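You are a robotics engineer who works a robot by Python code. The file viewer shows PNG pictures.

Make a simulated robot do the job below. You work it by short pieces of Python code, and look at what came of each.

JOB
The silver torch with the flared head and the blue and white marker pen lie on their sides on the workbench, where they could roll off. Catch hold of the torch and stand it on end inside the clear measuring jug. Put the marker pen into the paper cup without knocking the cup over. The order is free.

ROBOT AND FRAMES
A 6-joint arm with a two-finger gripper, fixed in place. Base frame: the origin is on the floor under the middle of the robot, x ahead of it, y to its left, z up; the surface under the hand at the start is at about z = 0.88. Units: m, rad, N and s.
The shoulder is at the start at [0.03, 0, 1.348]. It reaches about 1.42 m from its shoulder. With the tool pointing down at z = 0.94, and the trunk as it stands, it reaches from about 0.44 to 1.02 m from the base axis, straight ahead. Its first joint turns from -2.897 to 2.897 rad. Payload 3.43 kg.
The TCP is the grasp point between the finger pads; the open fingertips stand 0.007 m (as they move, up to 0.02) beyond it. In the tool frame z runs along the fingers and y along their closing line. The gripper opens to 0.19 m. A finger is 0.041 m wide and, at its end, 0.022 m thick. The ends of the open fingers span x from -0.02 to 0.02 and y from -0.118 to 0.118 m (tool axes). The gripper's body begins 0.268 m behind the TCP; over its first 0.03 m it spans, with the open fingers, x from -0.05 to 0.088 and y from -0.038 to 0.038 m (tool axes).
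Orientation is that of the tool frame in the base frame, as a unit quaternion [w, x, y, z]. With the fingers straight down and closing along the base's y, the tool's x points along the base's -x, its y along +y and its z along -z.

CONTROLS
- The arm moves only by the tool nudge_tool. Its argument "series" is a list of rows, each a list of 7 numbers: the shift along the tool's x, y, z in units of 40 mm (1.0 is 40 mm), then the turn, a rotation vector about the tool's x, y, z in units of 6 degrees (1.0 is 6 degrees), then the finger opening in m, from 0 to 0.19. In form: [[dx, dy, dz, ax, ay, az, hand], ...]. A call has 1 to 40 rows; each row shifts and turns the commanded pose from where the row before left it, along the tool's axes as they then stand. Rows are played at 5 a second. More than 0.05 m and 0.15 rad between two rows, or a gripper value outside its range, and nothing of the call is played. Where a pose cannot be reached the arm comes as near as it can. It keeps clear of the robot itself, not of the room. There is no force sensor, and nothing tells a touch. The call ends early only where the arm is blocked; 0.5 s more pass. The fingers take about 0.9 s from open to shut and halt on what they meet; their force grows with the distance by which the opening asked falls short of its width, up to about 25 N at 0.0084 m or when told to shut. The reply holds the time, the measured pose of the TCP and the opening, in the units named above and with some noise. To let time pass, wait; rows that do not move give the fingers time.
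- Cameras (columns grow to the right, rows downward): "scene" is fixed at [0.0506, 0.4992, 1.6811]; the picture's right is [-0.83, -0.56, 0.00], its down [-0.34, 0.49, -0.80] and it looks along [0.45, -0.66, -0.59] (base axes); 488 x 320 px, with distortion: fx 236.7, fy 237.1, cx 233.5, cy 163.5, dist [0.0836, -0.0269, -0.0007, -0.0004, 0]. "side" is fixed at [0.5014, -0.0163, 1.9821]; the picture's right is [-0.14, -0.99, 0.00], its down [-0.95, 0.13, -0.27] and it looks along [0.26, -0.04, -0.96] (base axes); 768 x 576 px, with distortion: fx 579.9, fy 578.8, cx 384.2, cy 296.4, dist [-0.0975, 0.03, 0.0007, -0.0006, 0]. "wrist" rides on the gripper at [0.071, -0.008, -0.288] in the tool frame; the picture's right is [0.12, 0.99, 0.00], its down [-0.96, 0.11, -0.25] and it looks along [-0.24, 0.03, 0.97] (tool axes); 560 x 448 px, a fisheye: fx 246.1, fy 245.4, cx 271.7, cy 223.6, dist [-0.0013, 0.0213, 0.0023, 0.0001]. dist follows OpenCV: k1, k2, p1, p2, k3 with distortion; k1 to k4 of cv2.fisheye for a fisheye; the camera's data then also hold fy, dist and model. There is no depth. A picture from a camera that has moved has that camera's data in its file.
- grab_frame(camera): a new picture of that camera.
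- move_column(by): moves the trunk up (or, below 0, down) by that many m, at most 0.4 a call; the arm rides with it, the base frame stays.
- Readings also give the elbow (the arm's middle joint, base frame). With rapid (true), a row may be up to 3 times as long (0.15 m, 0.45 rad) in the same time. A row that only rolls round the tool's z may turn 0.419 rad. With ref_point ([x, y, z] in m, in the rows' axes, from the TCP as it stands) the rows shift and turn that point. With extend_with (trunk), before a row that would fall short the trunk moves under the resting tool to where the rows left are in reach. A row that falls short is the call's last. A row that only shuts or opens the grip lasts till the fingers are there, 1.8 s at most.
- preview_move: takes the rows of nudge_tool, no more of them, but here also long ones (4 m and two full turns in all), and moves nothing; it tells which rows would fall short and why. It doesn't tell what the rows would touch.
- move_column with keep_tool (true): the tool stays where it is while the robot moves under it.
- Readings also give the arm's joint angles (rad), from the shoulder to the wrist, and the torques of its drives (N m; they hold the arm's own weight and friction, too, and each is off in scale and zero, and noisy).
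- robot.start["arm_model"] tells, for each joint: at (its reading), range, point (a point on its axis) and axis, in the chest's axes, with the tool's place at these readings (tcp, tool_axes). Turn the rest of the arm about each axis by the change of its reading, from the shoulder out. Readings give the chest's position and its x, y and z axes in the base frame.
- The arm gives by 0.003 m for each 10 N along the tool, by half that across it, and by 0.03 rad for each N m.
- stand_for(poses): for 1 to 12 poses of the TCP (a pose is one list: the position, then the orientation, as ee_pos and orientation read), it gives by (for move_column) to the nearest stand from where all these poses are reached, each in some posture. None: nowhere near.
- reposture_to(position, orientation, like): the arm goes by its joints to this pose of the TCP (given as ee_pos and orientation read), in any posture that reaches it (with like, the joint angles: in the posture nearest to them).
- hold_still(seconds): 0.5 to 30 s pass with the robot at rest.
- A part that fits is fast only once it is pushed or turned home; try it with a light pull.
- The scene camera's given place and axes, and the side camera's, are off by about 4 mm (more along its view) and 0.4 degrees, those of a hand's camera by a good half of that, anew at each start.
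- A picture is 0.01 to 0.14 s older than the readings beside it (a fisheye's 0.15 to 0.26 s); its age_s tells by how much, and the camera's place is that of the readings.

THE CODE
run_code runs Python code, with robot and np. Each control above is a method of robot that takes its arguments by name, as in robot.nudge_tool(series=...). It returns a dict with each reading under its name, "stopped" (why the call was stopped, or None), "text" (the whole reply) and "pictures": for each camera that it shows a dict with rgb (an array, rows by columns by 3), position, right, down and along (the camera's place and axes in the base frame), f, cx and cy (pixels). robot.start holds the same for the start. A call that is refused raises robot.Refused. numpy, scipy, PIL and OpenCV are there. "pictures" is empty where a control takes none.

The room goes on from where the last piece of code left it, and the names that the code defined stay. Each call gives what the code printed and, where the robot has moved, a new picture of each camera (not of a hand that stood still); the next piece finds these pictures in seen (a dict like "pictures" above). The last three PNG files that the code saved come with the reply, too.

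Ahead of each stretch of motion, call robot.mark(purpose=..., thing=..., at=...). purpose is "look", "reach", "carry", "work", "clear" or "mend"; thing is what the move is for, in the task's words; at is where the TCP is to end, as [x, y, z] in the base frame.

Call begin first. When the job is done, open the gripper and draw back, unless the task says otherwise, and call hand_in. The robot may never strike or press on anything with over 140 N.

Request:
begin()

```text
The code runs in /workdir/runs/start0.
time_s: 0.0
ee_pos: [0.6524, -0.369, 1.3377]
orientation: [0.0, 0.0, 1.0, 0.001]
gripper_width: 0.1903
joint angles: [0.536, 0.469, 0.0, 1.395, 0.0, 1.278, -0.536]
joint torques: [3.45, -41.94, 2.31, -14.0, 0.55, 0.13, 0.08]
elbow: [0.2859, -0.1535, 1.8346]
trunk travel left (down, up): [-0.325, 0.115]
chest position: [0.0012, -0.0013, 1.3473]
chest axes: [[1.0, -0.0004, -0.0008], [0.0004, 1.0, 0.0], [0.0008, 0.0, 1.0]]
at 0 s; pictures: scene, wrist, side
```

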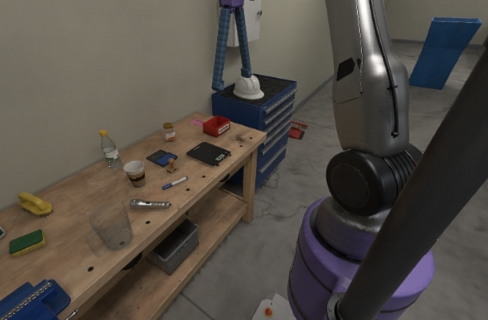

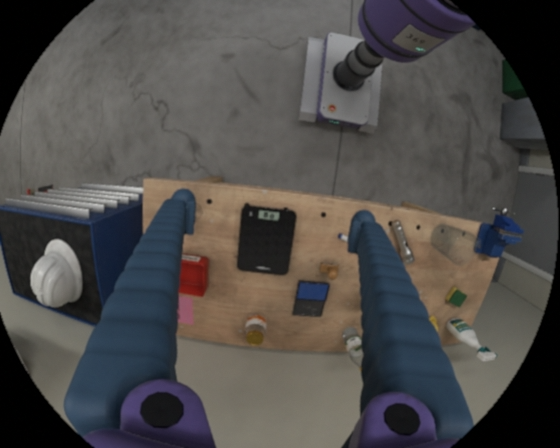

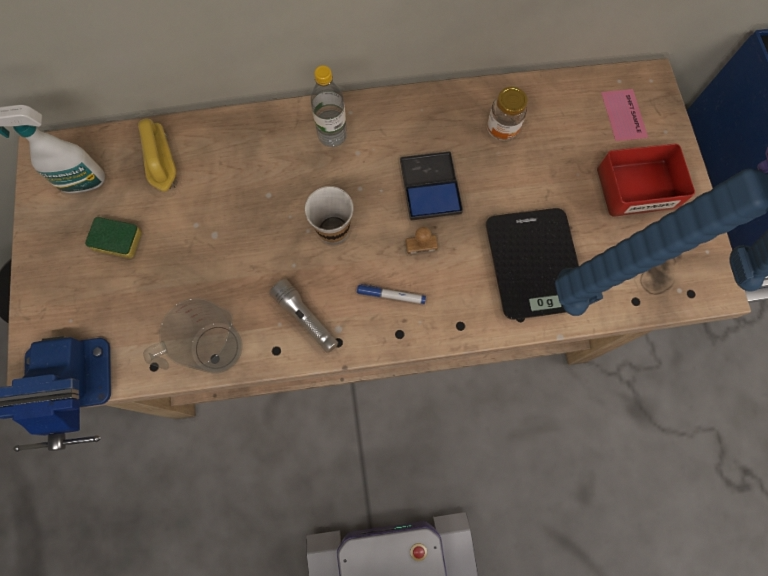

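```python
import cv2, json
from PIL import Image
print(robot.start.keys())
print(robot.start['text'])
print(robot.start['arm_model'])
P0=robot.start['pictures']
for k,v in P0.items():
    print(k,{a:(b if a!='rgb' else b.shape) for a,b in v.items()})
def crop(img,x0,y0,x1,y1,s,name):
    c=img[y0:y1,x0:x1]
    c=cv2.resize(c,None,fx=s,fy=s,interpolation=cv2.INTER_CUBIC)
    Image.fromarray(c).save(name)
crop(P0['side']['rgb'],130,160,450,400,4,'a.png')
crop(P0['scene']['rgb'],70,120,230,270,7,'b.png')
crop(P0['wrist']['rgb'],300,180,520,380,5,'c.png')
```

```text
dict_keys(['stopped', 'text', 'time_s', 'ee_pos', 'orientation', 'gripper_width', 'joint angles', 'joint torques', 'elbow', 'trunk travel left (down, up)', 'chest position', 'chest axes', 'pictures', 'arm_model'])
time_s: 0.0
ee_pos: [0.6524, -0.369, 1.3377]
orientation: [0.0, 0.0, 1.0, 0.001]
gripper_width: 0.1903
joint angles: [0.536, 0.469, 0.0, 1.395, 0.0, 1.278, -0.536]
joint torques: [3.45, -41.94, 2.31, -14.0, 0.55, 0.13, 0.08]
elbow: [0.2859, -0.1535, 1.8346]
trunk travel left (down, up): [-0.325, 0.115]
chest position: [0.0012, -0.0013, 1.3473]
chest axes: [[1.0, -0.0004, -0.0008], [0.0004, 1.0, 0.0], [0.0008, 0.0, 1.0]]
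{'at': [0.53634, 0.46949, 0.0, 1.39487, 0.0, 1.27723, -0.53599], 'range': [[-2.86234, 2.86234], [-1.46608, 2.05949], [0.0, 0.0], [0.03491, 2.56563], [-2.86234, 2.86234], [-2.00713, 2.00713], [-3.00197, 3.00197]], 'point': [[0.0291, 0.0, -0.1765], [0.029, 0.0001, 0.0015], [0.0954, -0.0395, 0.1541], [0.2848, -0.1522, 0.4897], [0.4092, -0.2262, 0.4931], [0.6498, -0.3692, 0.4086], [0.6499, -0.3692, 0.3386]], 'axis': [[0.0008, 0.0, -1.0], [0.511, 0.8596, 0.0004], [0.0, 0.0, 0.0], [0.511, 0.8596, 0.0004], [0.823, -0.4892, -0.2887], [0.511, 0.8596, 0.0003], [0.0007, -0.0001, -1.0]], 'slides': [False, False, False, False, False, False, False], 'tcp': [0.6502, -0.3692, -0.0064], 'tool_axes': [[-1.0, 0.0004, -0.0007], [0.0004, 1.0, -0.0001], [0.0007, -0.0001, -1.0]]}
scene {'position': array([0.0506, 0.4992, 1.6811]), 'right': array([-0.8256, -0.5642,  0.    ]), 'down': array([-0.3352,  0.4905, -0.8044]), 'along': array([ 0.4538, -0.6641, -0.5941]), 'f': 236.7, 'cx': 233.5, 'cy': 163.5, 'fy': 237.1, 'dist': array([ 0.0836, -0.0269, -0.0007, -0.0004,  0.    ]), 'model': 'radial', 'age_s': 0.027, 'rgb': (320, 488, 3)}
wrist {'position': array([ 0.5815, -0.3785,  1.6256]), 'right': array([-1.190e-01,  9.929e-01, -8.000e-04]), 'down': array([0.9625, 0.1155, 0.2457]), 'along': array([ 0.244 ,  0.0285, -0.9694]), 'f': 246.1, 'cx': 271.7, 'cy': 223.6, 'fy': 245.4, 'dist': array([-0.0013,  0.0213,  0.0023,  0.0001]), 'model': 'fisheye', 'age_s': 0.218, 'rgb': (448, 560, 3)}
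side {'position': array([ 0.5014, -0.0163,  1.9821]), 'right': array([-0.1368, -0.9906,  0.    ]), 'down': array([-0.9546,  0.1318, -0.2673]), 'along': array([ 0.2648, -0.0366, -0.9636]), 'f': 579.9, 'cx': 384.2, 'cy': 296.4, 'fy': 578.8, 'dist': array([-0.0975,  0.03  ,  0.0007, -0.0006,  0.    ]), 'model': 'radial', 'age_s': 0.025, 'rgb': (576, 768, 3)}
at 0 s; pictures: a.png, b.png, c.png
```

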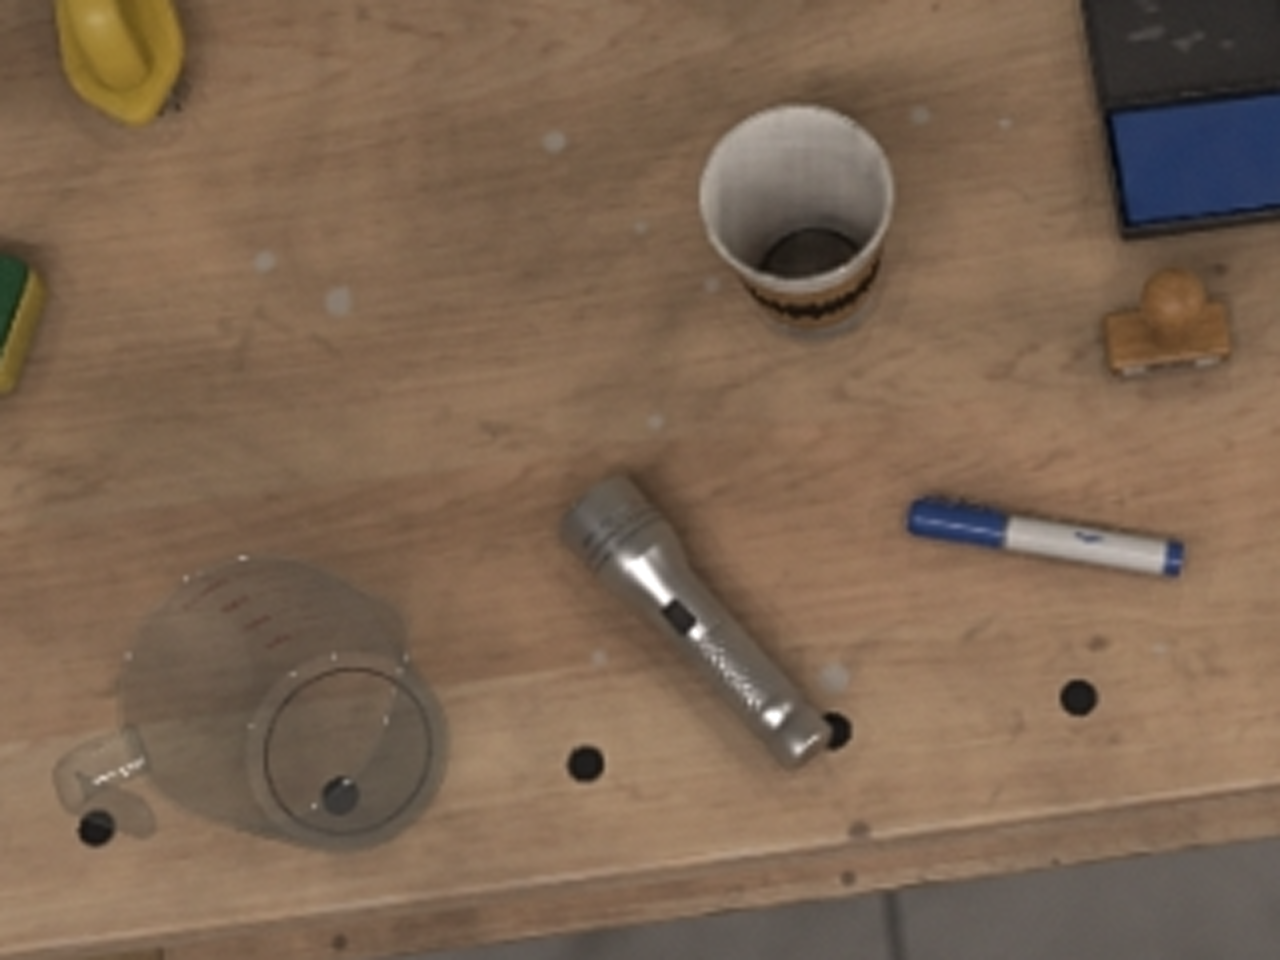

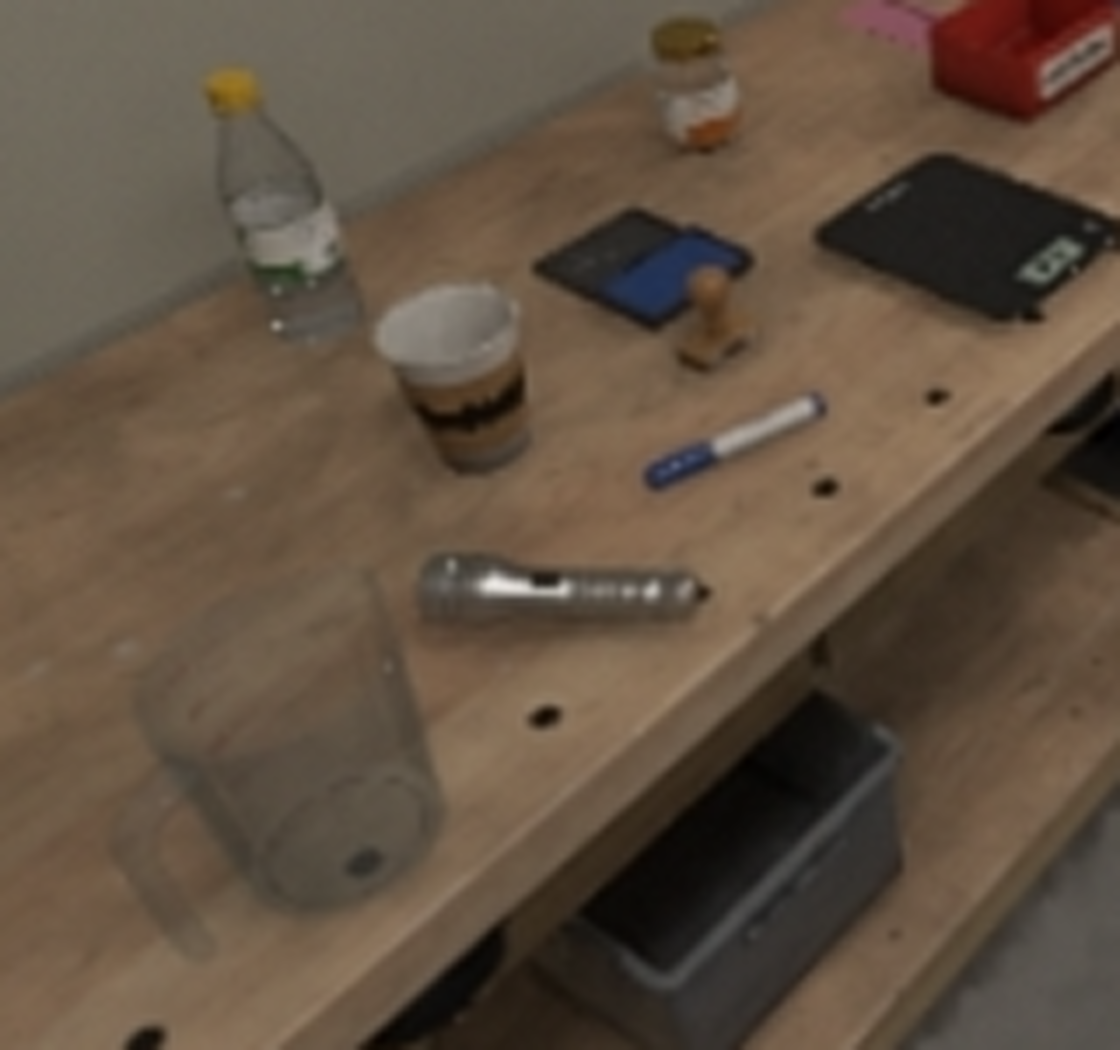

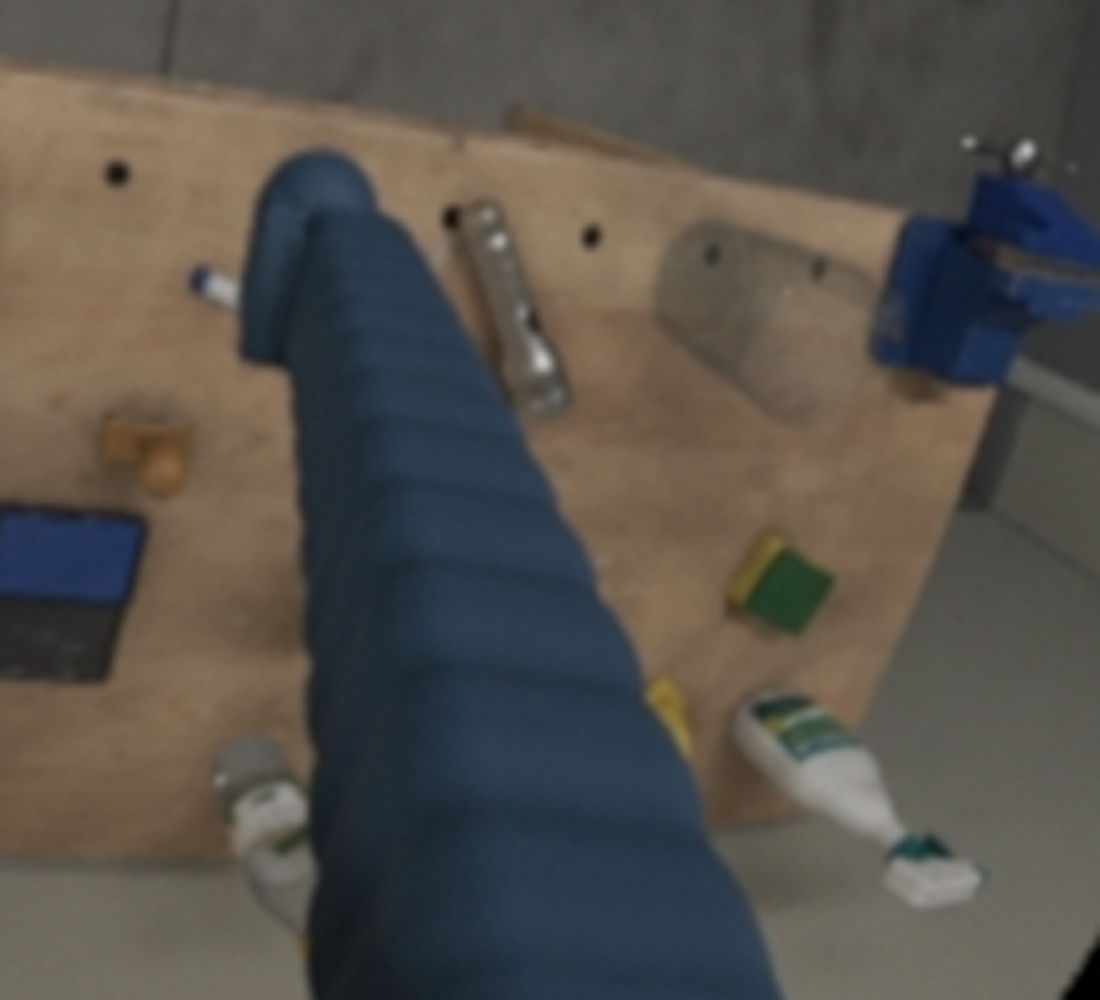

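```python
from scipy.spatial.transform import Rotation as Rot
from scipy.optimize import least_squares
def Kof(c): return np.array([[c['f'],0,c['cx']],[0,c['fy'],c['cy']],[0,0,1.]])
def Rof(c):
    R=np.array([c['right'],c['down'],c['along']]).T
    u,s,vt=np.linalg.svd(R); return u@vt
def ray(c,uv):
    p=np.array(uv,float).reshape(1,1,2)
    if c['model']=='fisheye':
        n=cv2.fisheye.undistortPoints(p,Kof(c),np.array(c['dist'],float))[0,0]
    else:
        n=cv2.undistortPointsIter(p,Kof(c),np.array(c['dist'],float),None,None,(3,100,1e-10))[0,0]
    d=Rof(c)@np.array([n[0],n[1],1.]); return d/np.linalg.norm(d)
def proj(c,X):
    X=np.atleast_2d(np.array(X,float)); Y=(X-c['position'])@Rof(c)
    if c['model']=='fisheye':
        r=np.hypot(Y[:,0],Y[:,1]); th=np.arctan2(r,Y[:,2]); k=c['dist']
        td=th*(1+k[0]*th**2+k[1]*th**4+k[2]*th**6+k[3]*th**8)
        return np.c_[c['f']*td*Y[:,0]/np.maximum(r,1e-9)+c['cx'],c['fy']*td*Y[:,1]/np.maximum(r,1e-9)+c['cy']]
    return cv2.projectPoints(Y.reshape(-1,1,3),np.zeros(3),np.zeros(3),Kof(c),np.array(c['dist'],float))[0].reshape(-1,2)
def onz(c,uv,z):
    d=ray(c,uv); return c['position']+d*(z-c['position'][2])/d[2]
def tri(obs):
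    A=np.zeros((3,3));b=np.zeros(3)
    for c,uv in obs:
        d=ray(c,uv);M=np.eye(3)-np.outer(d,d);A+=M;b+=M@c['position']
    X=np.linalg.solve(A,b)
    return X,[np.round(proj(c,X)[0]-uv,2) for c,uv in obs]
def avg(cam,n=8):
    L=[robot.grab_frame(camera=cam)['pictures'][cam] for i in range(n)]
    c=dict(L[-1]); c['rgb']=np.mean([l['rgb'].astype(float) for l in L],0)
    for k in ['position','right','down','along']: c[k]=np.mean([l[k] for l in L],0)
    return c
S=avg('side'); C=avg('scene'); W0=avg('wrist')
def show(c,box,s,name,gain=1.0,pts=None,lines=None,stretch=False):
    x0,y0,x1,y1=box
    im=np.array(c['rgb'],np.float32)[y0:y1,x0:x1]
    if stretch:
        lo,hi=np.percentile(im,[1,99.5]); im=(im-lo)/(hi-lo)*255
    im=cv2.resize(im*gain,None,fx=s,fy=s,interpolation=cv2.INTER_CUBIC)
    im=np.ascontiguousarray(np.clip(im,0,255).astype(np.uint8))
    f=lambda uv:(np.array(uv)-[x0,y0]+0.5)*s-0.5
    for L,col in (lines or []):
        q=f(proj(c,L)); cv2.polylines(im,[np.int32(q*16)],False,col,1,cv2.LINE_AA,4)
    for L,col in (pts or []):
        for q in f(proj(c,L)): cv2.circle(im,tuple(int(a) for a in q),3,col,-1)
    Image.fromarray(im).save(name)
def unz(box,s,p): return (np.array(p,float)+0.5)/s-0.5+np.array(box[:2])
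def darkc(c,uv,r=5):
    g=np.array(c['rgb'],float).mean(2); x,y=int(round(uv[0])),int(round(uv[1]))
    p=g[y-r:y+r+1,x-r:x+r+1]; bg=np.percentile(p,75); w=np.clip(bg-p-0.2*(bg-p.min()),0,None)
    yy,xx=np.mgrid[y-r:y+r+1,x-r:x+r+1]; return np.array([(w*xx).sum(),(w*yy).sum()])/w.sum()
holes=[((276,350.5),(147.5,222),(418,227)),((399.5,334),(187.5,189.5),None),((460,326),(203.5,176.5),(323.5,214.5)),((154,367),(90.5,268.5),(463.5,233.5)),((214.7,358.5),(122,243),(442.5,230.5))]
HH=[]
for a,b,w in holes:
    o=[(S,darkc(S,a,7)),(C,darkc(C,b,4))]
    print(tri(o))
    if w: o.append((W0,darkc(W0,w,4))); print('   3:',tri(o), tri([o[0],o[2]]))
    HH.append(o)
show(S,(130,280,260,390),9,'a.png',stretch=True)
show(C,(75,190,150,265),14,'b.png',stretch=True)
show(S,(290,170,370,250),12,'c.png',gain=1.3)
```

```text
(array([0.72038504, 0.15910366, 0.89271848]), [array([1.33, 0.98]), array([-0.81,  0.01])])
   3: (array([0.72056026, 0.1578307 , 0.88872086]), [array([2.35, 1.16]), array([-0.39,  0.43]), array([0.57, 0.88])]) (array([0.72300791, 0.1639662 , 0.8761612 ]), [array([0.23, 1.48]), array([-0.08,  0.81])])
(array([ 0.71980853, -0.07788638,  0.89499381]), [array([1.32, 1.07]), array([-0.68,  0.02])])
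(array([ 0.71949821, -0.19585653,  0.89615039]), [array([1.31, 1.08]), array([-0.63,  0.03])])
   3: (array([ 0.72057178, -0.19948011,  0.89084902]), [array([2.7 , 0.88]), array([-0.26,  0.38]), array([0.88, 0.88])]) (array([ 0.72439095, -0.1978172 ,  0.87127703]), [array([0.24, 1.28]), array([-0.06,  0.8 ])])
(array([0.72100288, 0.3964878 , 0.89088374]), [array([1.46, 0.89]), array([-1.11,  0.06])])
   3: (array([0.71963175, 0.39588325, 0.88837106]), [array([2.29, 1.75]), array([-0.45,  0.53]), array([0.44, 1.14])]) (array([0.72158467, 0.40390517, 0.87751743]), [array([0.32, 2.12]), array([-0.1 ,  1.04])])
(array([0.72073316, 0.27784912, 0.89253249]), [array([1.48, 1.  ]), array([-1.  ,  0.03])])
   3: (array([0.72067392, 0.27701442, 0.88876339]), [array([2.46, 1.3 ]), array([-0.52,  0.48]), array([0.53, 0.88])]) (array([0.7230959 , 0.28465123, 0.87655685]), [array([0.24, 1.6 ]), array([-0.08,  0.83])])
at 0 s; pictures: a.png, b.png, c.png
```

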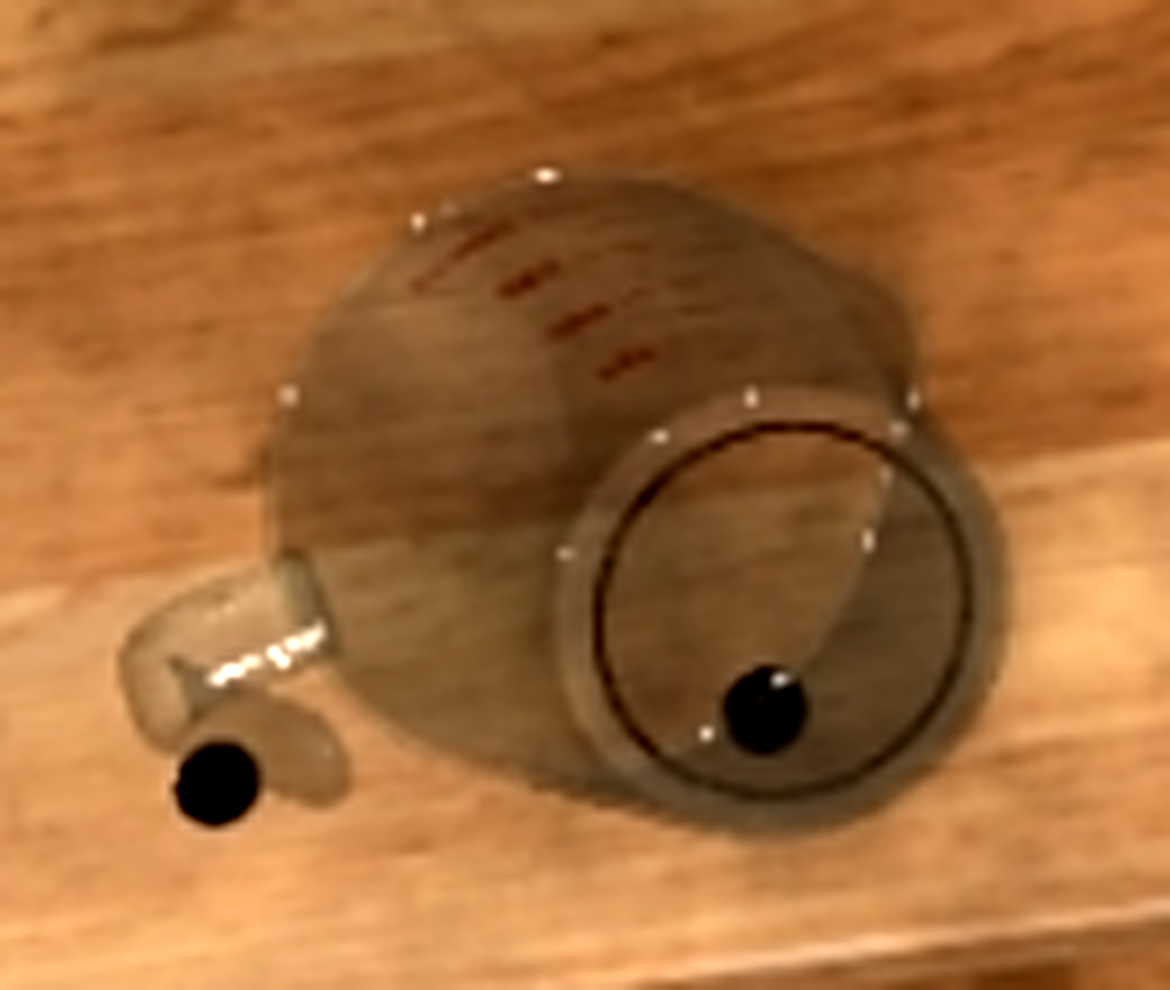

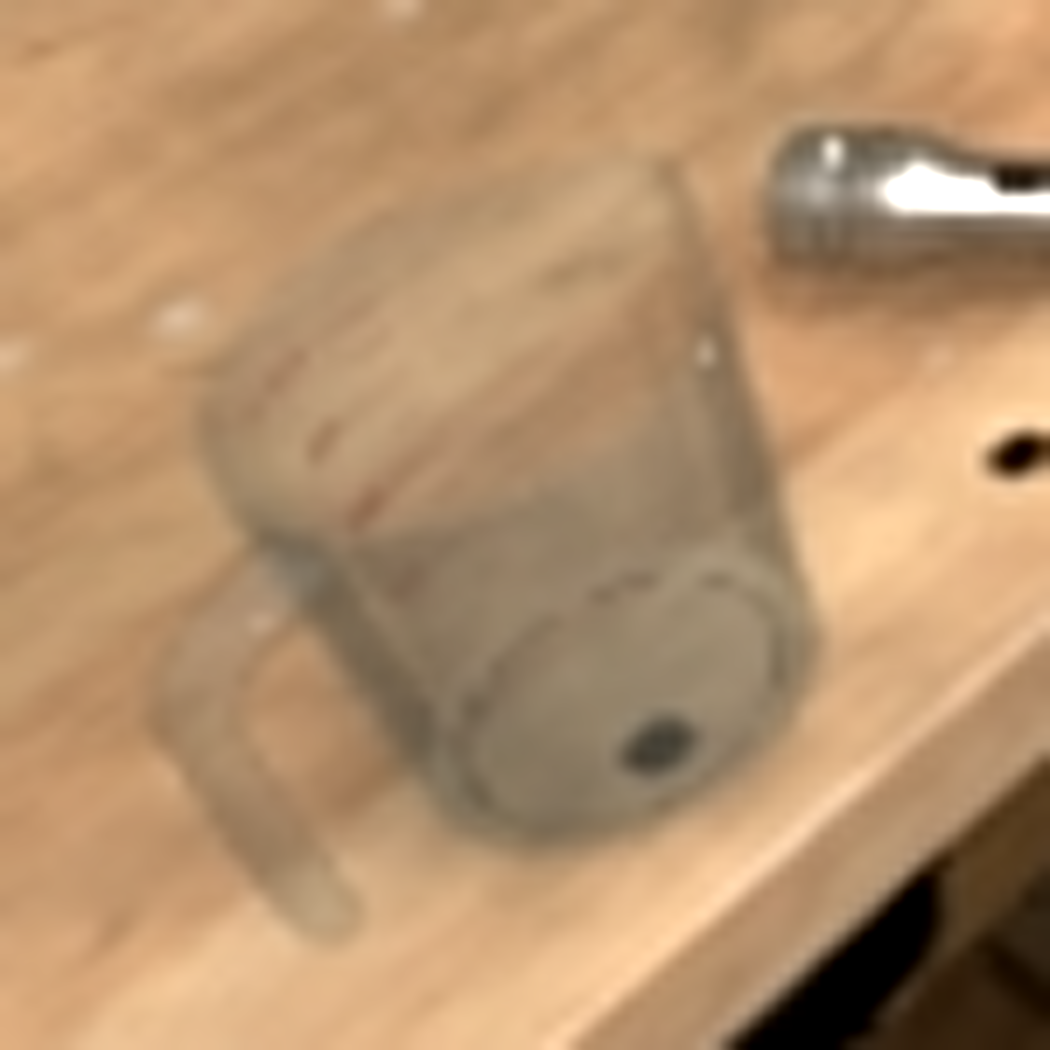

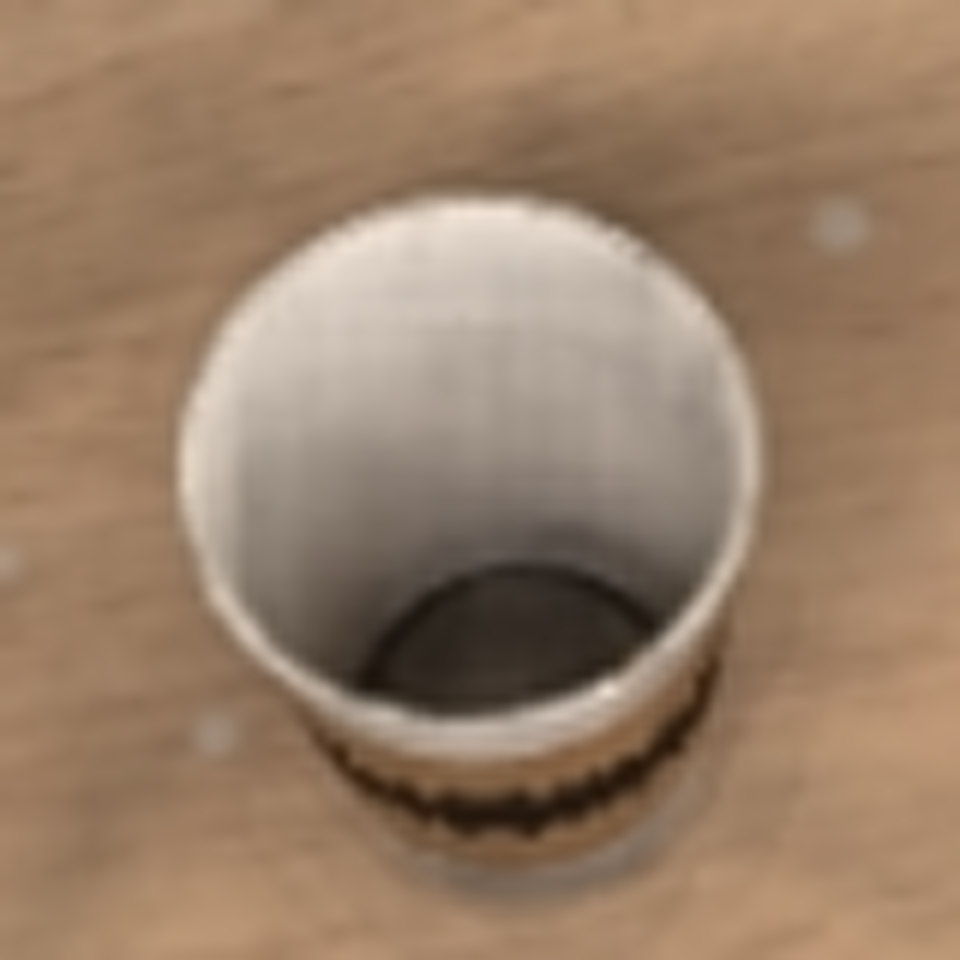

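```python
def Rq(q): return Rot.from_quat([q[1],q[2],q[3],q[0]]).as_matrix()
def qR(R):
    q=Rot.from_matrix(R).as_quat(); return [q[3],q[0],q[1],q[2]]
p0=np.array(robot.start['ee_pos']);R0=Rq(robot.start['orientation'])
def T(p,R,L): return p+np.array(L,float)@R.T
def rect(y0,y1,z): return [[-.02,y0,z],[.02,y0,z],[.02,y1,z],[-.02,y1,z],[-.02,y0,z]]
ln=[(T(p0,R0,rect(.095,.118,.007)),(255,0,0)),(T(p0,R0,rect(-.095,-.118,.007)),(255,0,0))]
show(S,(540,140,768,340),5,'a.png',gain=1.6,lines=ln)
show(C,(195,0,285,110),9,'b.png',gain=1.6,lines=ln)
show(W0,(40,160,500,448),3,'c.png',gain=1.6,lines=ln)
```

```text
at 0 s; pictures: a.png, b.png, c.png
```

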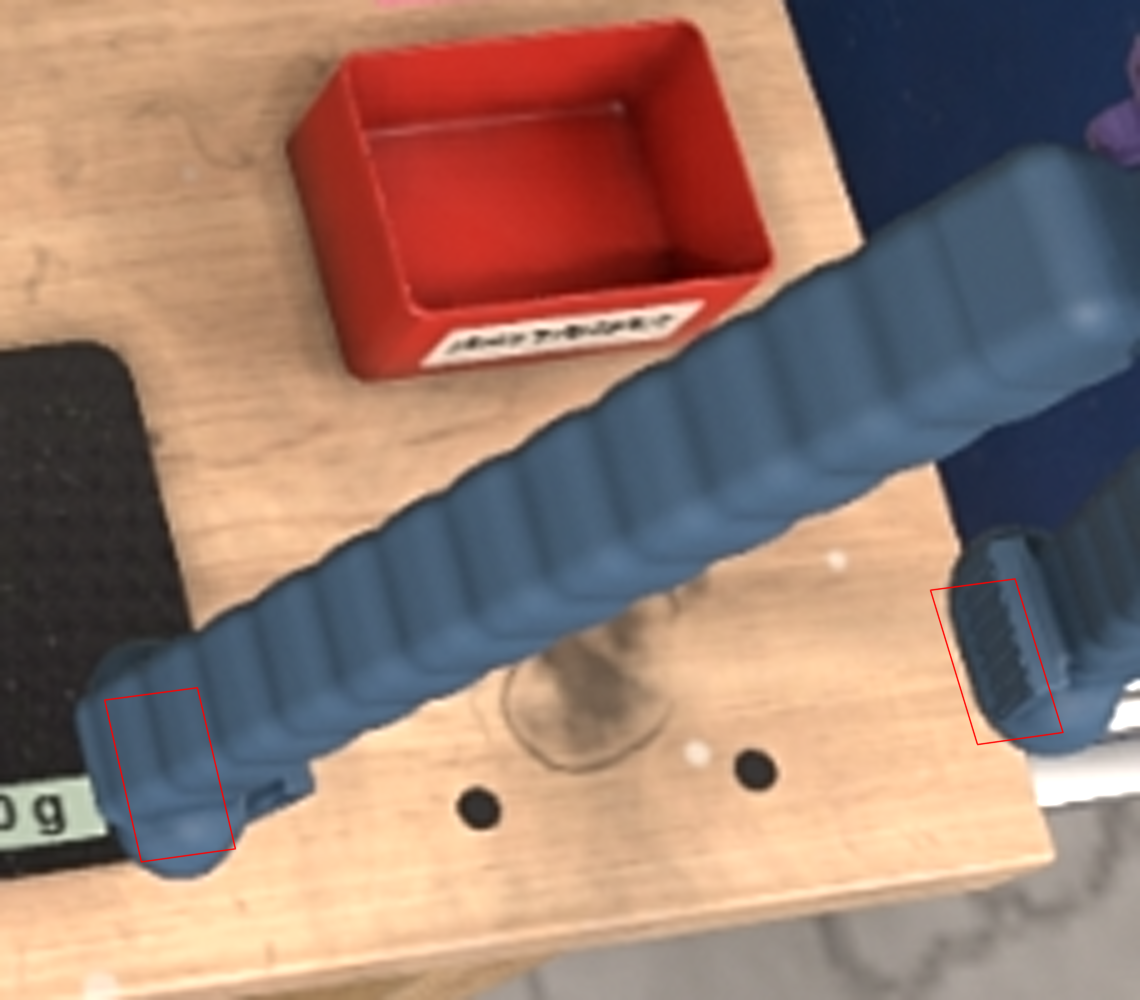

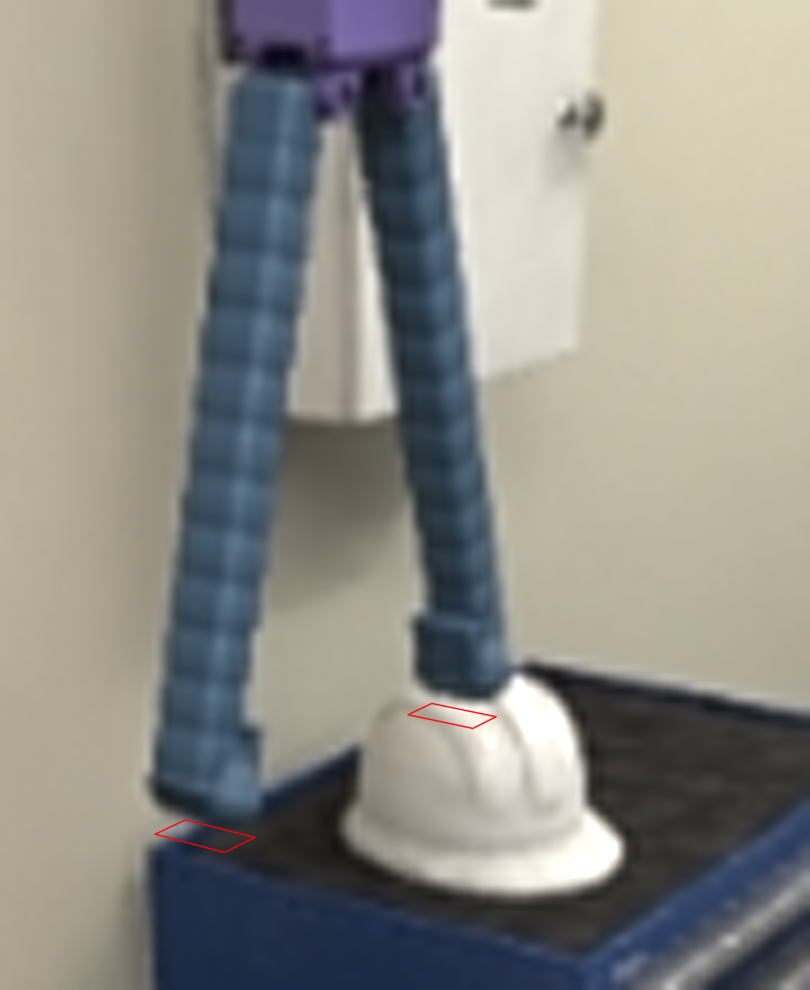

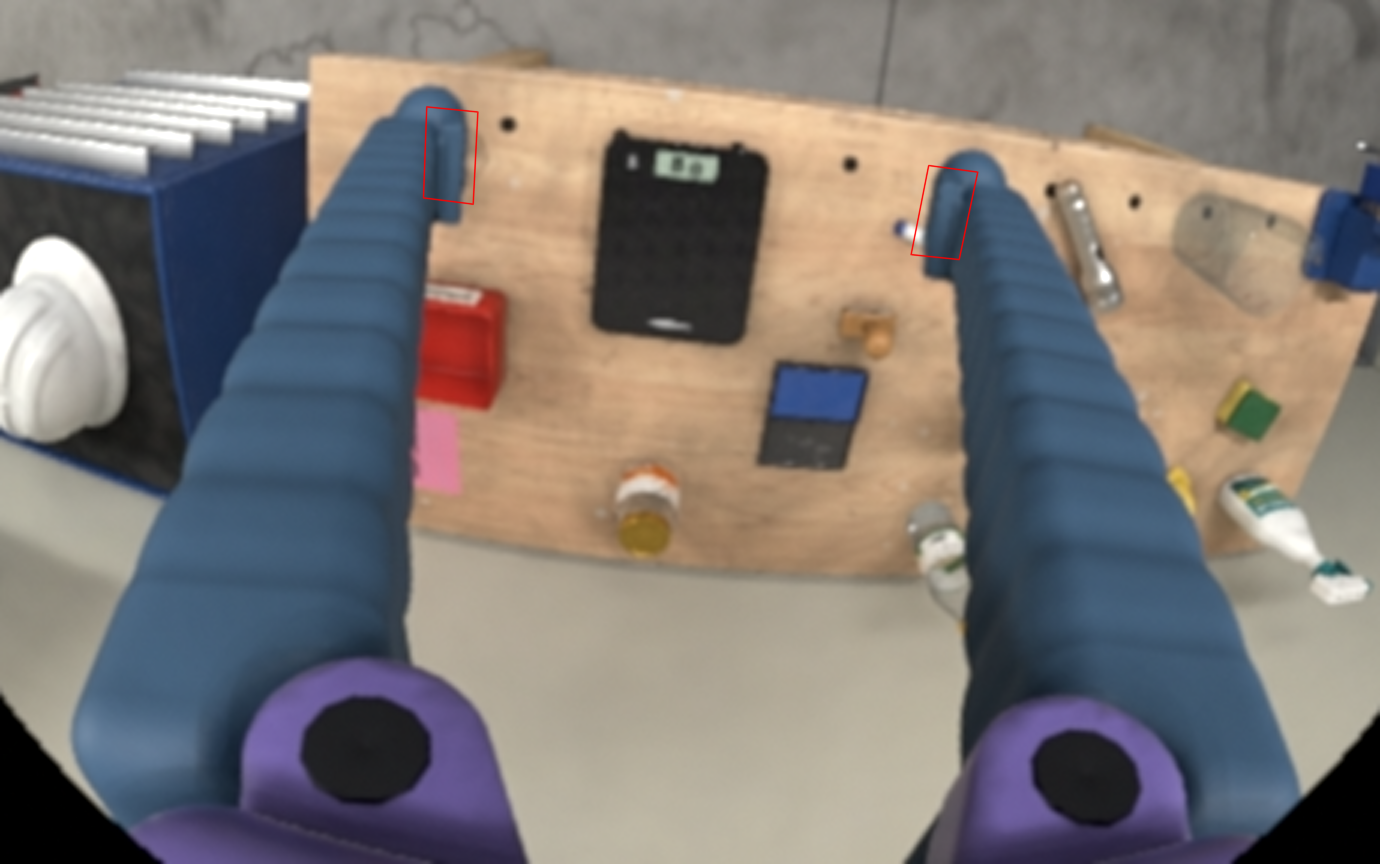

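```python
show(S,(260,265,350,360),11,'a.png',gain=1.4)
show(S,(345,270,440,320),12,'b.png',gain=1.4)
show(C,(115,150,200,220),13,'c.png',gain=1.5)
hy=[0.402,0.283,0.163,0.044,-0.075,-0.195,-0.314,-0.433,-0.552,-0.67]
for y in hy:
    X=[0.722,y,0.88]; print(y,proj(S,X).round(1),proj(C,X).round(1),proj(W0,X).round(1))
```

```text
0.402 [[154.5 368.2]] [[ 88.3 271.6]] [[463.  234.2]]
0.283 [[214.9 360.3]] [[120.  245.8]] [[442.3 231.2]]
0.163 [[276.4 352.1]] [[146.2 224.5]] [[418.2 227.7]]
0.044 [[337.6 344. ]] [[167.9 206.8]] [[390.7 223.9]]
-0.075 [[398.6 335.7]] [[186.4 191.7]] [[359.5 219.6]]
-0.195 [[459.6 327.4]] [[202.4 178.6]] [[324.5 215.1]]
-0.314 [[519.1 319.2]] [[216.4 167.2]] [[287.2 210.5]]
-0.433 [[577.4 311.1]] [[228.7 157.1]] [[248.9 206.1]]
-0.552 [[634.1 303.2]] [[239.7 148.1]] [[211.4 201.9]]
-0.67 [[688.7 295.5]] [[249.5 140. ]] [[176.6 198.3]]
at 0 s; pictures: a.png, b.png, c.png
```

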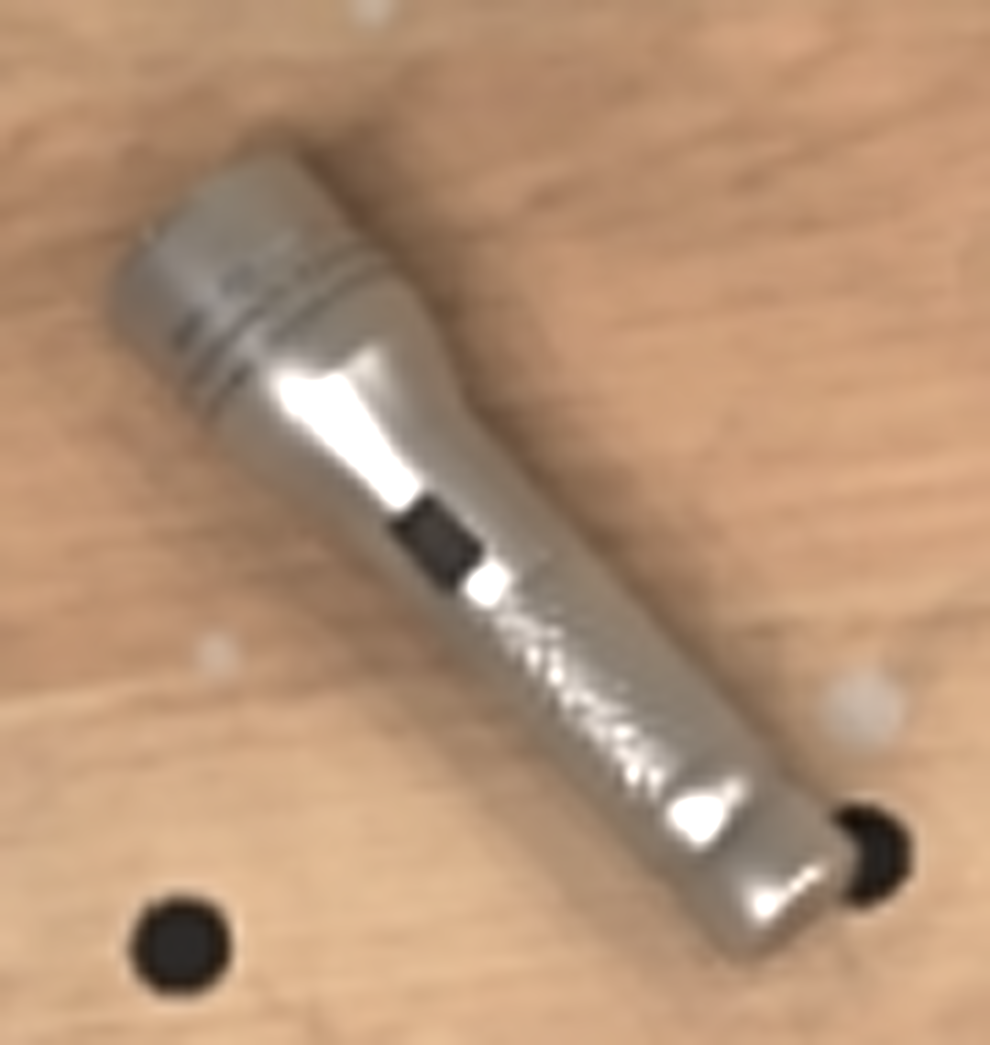

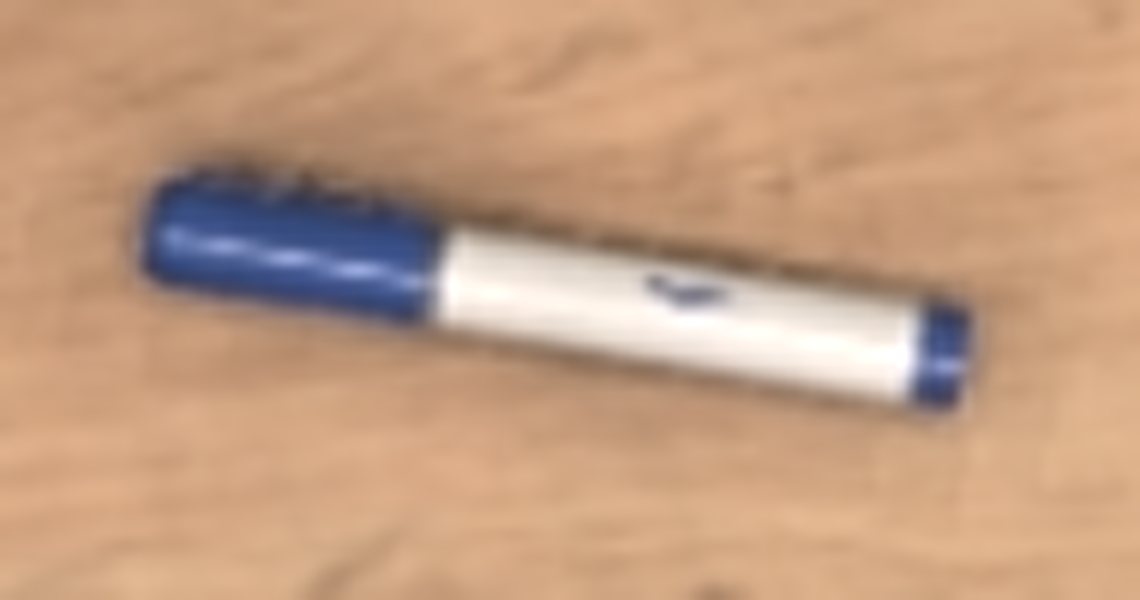

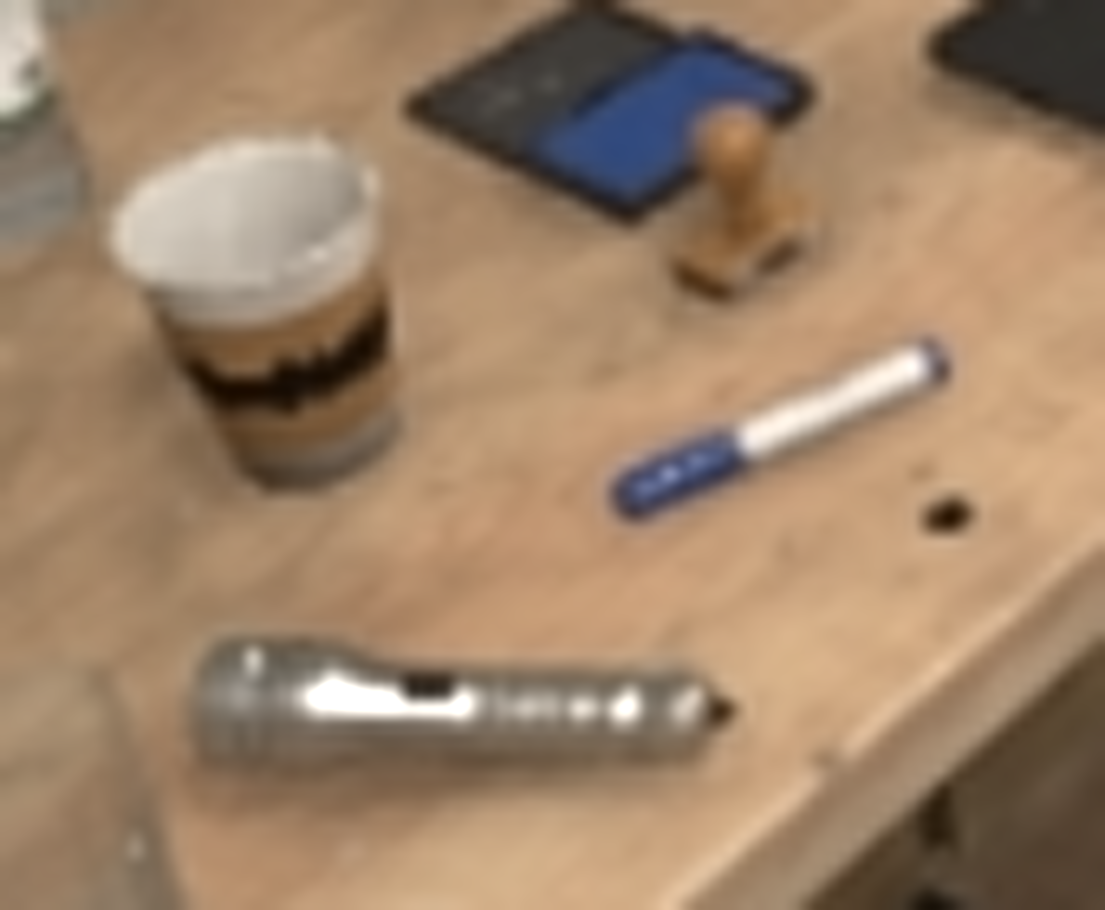

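```python
def colc(c,uv,r,fn):
    im=np.array(c['rgb'],float); x,y=int(round(uv[0])),int(round(uv[1]))
    p=fn(im[y-r:y+r+1,x-r:x+r+1]); w=np.clip(p-(np.percentile(p,30)+0.4*(p.max()-np.percentile(p,30))),0,None)
    yy,xx=np.mgrid[y-r:y+r+1,x-r:x+r+1]; return np.array([(w*xx).sum(),(w*yy).sum()])/w.sum()
yel=lambda p:p[...,0]+p[...,1]-2*p[...,2]
blu=lambda p:p[...,2]-p[...,0]
# observations: name -> {cam: uv}
OB={}
for i,o in zip(['h163','h-075','h-195','h402','h283'],HH):
    OB[i]={n:uv for n,(c,uv) in zip(['S','C','W0'],o)}
OB['h-552']={'S':darkc(S,(635.5,301),7),'W0':darkc(W0,(209,201),4)}
OB['cap']={'S':colc(S,(323,74),14,yel),'C':colc(C,(103,132.5),6,yel)}
OB['lid']={'S':colc(S,(512,100),18,yel),'C':colc(C,(168,125),6,yel),'W0':colc(W0,(254.5,337),11,yel)}
OB['disp']={'S':np.array([545,302.7]),'W0':np.array([268.5,215])}
OB['knob']={'S':np.array([423.2,234.3]),'C':unz((115,150),13,(730,140)),'W0':unz((300,180),5,(163,470))}
OB['btn']={'S':colc(S,(418.5,551),7,lambda p:p[...,0]-p[...,1]),'W0':colc(W0,(332,108),5,lambda p:p[...,0]-p[...,1]),'C':colc(C,(268.5,312),5,lambda p:p[...,0]-p[...,1])}
OB['mtail']={'S':unz((345,270),12,(943,357)),'C':unz((115,150),13,(933,360)),'W0':unz((300,180),5,(202,278))}
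OB['inkblue']={'S':colc(S,(433,199),30,blu),'C':colc(C,(165,158.5),12,blu),'W0':colc(W0,(312,291),18,blu)}
CAM={'S':S,'C':C,'W0':W0}
for k,o in OB.items(): print(k,tri([(CAM[n],uv) for n,uv in o.items()]))
def adj(c,d):
    c2=dict(c); R=Rot.from_rotvec(d[3:6]).as_matrix()
    c2['position']=c['position']+d[:3]
    for k in ['right','down','along']: c2[k]=R@c[k]
    return c2
def BA(OB,CAM,sig={},extra=None):
    names=list(OB); X0=np.array([tri([(CAM[n],uv) for n,uv in OB[k].items()])[0] for k in names])
    wn=[n for n in CAM if n[0]=='W']
    def cams(x):
        out={'S':adj(CAM['S'],x[0:6]),'C':adj(CAM['C'],x[6:12])}
        for i,n in enumerate(wn):
            R=Rof(CAM[n]); d=np.r_[R@x[12:15],R@x[15:18]]+x[19+6*i:25+6*i]
            out[n]=adj(CAM[n],d)
        return out
    n0=19+6*len(wn)
    def res(x):
        cs=cams(x); X=x[n0:].reshape(-1,3); r=[]
        pr=np.r_[[.004]*3,[.005]*3]
        r+=[x[0:6]/pr,x[6:12]/pr,x[12:18]/(pr*.55),[(x[18]-.88)/.006]]
        for i in range(len(wn)): r.append(x[19+6*i:25+6*i]/np.r_[[.0006]*3,[.0015]*3])
        for k,Xk in zip(names,X):
            s=sig.get(k,0.25 if k[0]=='h' else 0.7)
            for n,uv in OB[k].items(): r.append((proj(cs[n],Xk)[0]-uv)/s)
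            if k[0]=='h': r.append([(Xk[2]-x[18])/.0005])
        if extra: r.append(extra(cs))
        return np.concatenate(r)
    x=np.r_[np.zeros(18),.88,np.zeros(6*len(wn)),X0.ravel()]
    o=least_squares(res,x,x_scale=0.003,loss='soft_l1',f_scale=2)
    cov=np.linalg.inv(o.jac.T@o.jac)
    print('cost',o.cost,'bench z',o.x[18],'+-',cov[18,18]**.5); print(o.x[:18].reshape(3,6).round(4))
    return cams(o.x),dict(zip(names,o.x[n0:].reshape(-1,3))),o.x
CS,PT,xx=BA(OB,CAM)
for k in PT: print(k,PT[k].round(4),[ (proj(CS[n],PT[k])[0]-uv).round(1) for n,uv in OB[k].items()])
```

```text
h163 (array([0.72056026, 0.1578307 , 0.88872086]), [array([2.35, 1.16]), array([-0.39,  0.43]), array([0.57, 0.88])])
h-075 (array([ 0.71980853, -0.07788638,  0.89499381]), [array([1.32, 1.07]), array([-0.68,  0.02])])
h-195 (array([ 0.72057178, -0.19948011,  0.89084902]), [array([2.7 , 0.88]), array([-0.26,  0.38]), array([0.88, 0.88])])
h402 (array([0.71963175, 0.39588325, 0.88837106]), [array([2.29, 1.75]), array([-0.45,  0.53]), array([0.44, 1.14])])
h283 (array([0.72067392, 0.27701442, 0.88876339]), [array([2.46, 1.3 ]), array([-0.52,  0.48]), array([0.53, 0.88])])
h-552 (array([ 0.72683681, -0.56589846,  0.8590486 ]), [array([0.32, 1.32]), array([-0.04,  0.86])])
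cap (array([1.16625964e+00, 7.10352445e-04, 1.10186429e+00]), [array([1.14, 0.89]), array([-0.6 , -0.13])])
lid (array([ 1.13968806, -0.36827845,  0.98942924]), [array([3.05, 1.41]), array([-0.48,  0.36]), array([0.68, 0.98])])
disp (array([ 0.74389855, -0.36974745,  0.88691106]), [array([0.2 , 1.18]), array([-0.07,  0.76])])
knob (array([ 0.89281467, -0.15012873,  0.95154731]), [array([2.51, 1.37]), array([-0.03,  0.51]), array([0.86, 1.59])])
btn (array([ 0.22447834, -0.08085391,  0.26763241]), [array([2.94, 0.74]), array([0.91, 0.78]), array([-0.09,  0.54])])
mtail (array([ 0.77898011, -0.13557912,  0.90101617]), [array([2.57, 1.39]), array([-0.35,  0.35]), array([0.68, 1.04])])
inkblue (array([ 0.98914168, -0.18780397,  0.90038682]), [array([1.6 , 0.02]), array([0.66, 0.65]), array([1.06, 1.59])])
cost 5.620066144806185 bench z 0.882621201770535 +- 0.004096815544506901
[[-0.0023 -0.0014  0.0007 -0.0032  0.0018  0.001 ]
 [-0.0001  0.001  -0.0008  0.0035  0.0033  0.0002]
 [ 0.      0.0006  0.0005 -0.0009 -0.0002  0.0005]]
h163 [0.7203 0.1584 0.8826] [array([-0. , -0.1]), array([ 0. , -0.1]), array([-0. , -0.2])]
h-075 [ 0.7206 -0.0811  0.8826] [array([ 0., -0.]), array([0., 0.])]
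h-195 [ 0.7209 -0.2008  0.8826] [array([-0. , -0.1]), array([0., 0.]), array([ 0. , -0.1])]
h402 [0.7197 0.3974 0.8826] [array([-0. ,  0.1]), array([ 0.1, -0.1]), array([-0.1,  0.3])]
h283 [0.7204 0.2783 0.8827] [array([ 0., -0.]), array([-0.1,  0. ]), array([-0. , -0.1])]
h-552 [ 0.7214 -0.5601  0.8826] [array([0. , 0.1]), array([0. , 0.1])]
cap [ 1.1726e+00 -1.0000e-03  1.0904e+00] [array([0.1, 0.1]), array([-0.3, -0.1])]
lid [ 1.1468 -0.371   0.9789] [array([0.2, 0.1]), array([-0.7,  0. ]), array([-0. ,  0.1])]
disp [ 0.7394 -0.37    0.9022] [array([-0. , -0.1]), array([ 0. , -0.1])]
knob [ 0.8949 -0.1512  0.9435] [array([0. , 0.3]), array([0.1, 0.1]), array([-0. ,  0.6])]
btn [ 0.2203 -0.0813  0.2551] [array([ 0.2, -0.2]), array([0.4, 0.1]), array([0.3, 0.1])]
mtail [ 0.78   -0.1365  0.8936] [array([-0. ,  0.2]), array([-0.2, -0.1]), array([-0.1,  0.1])]
inkblue [ 0.99   -0.1901  0.892 ] [array([-0.2, -0.2]), array([1.2, 0.2]), array([0.1, 0.1])]
at 0 s; pictures: none, as the robot has not moved
```

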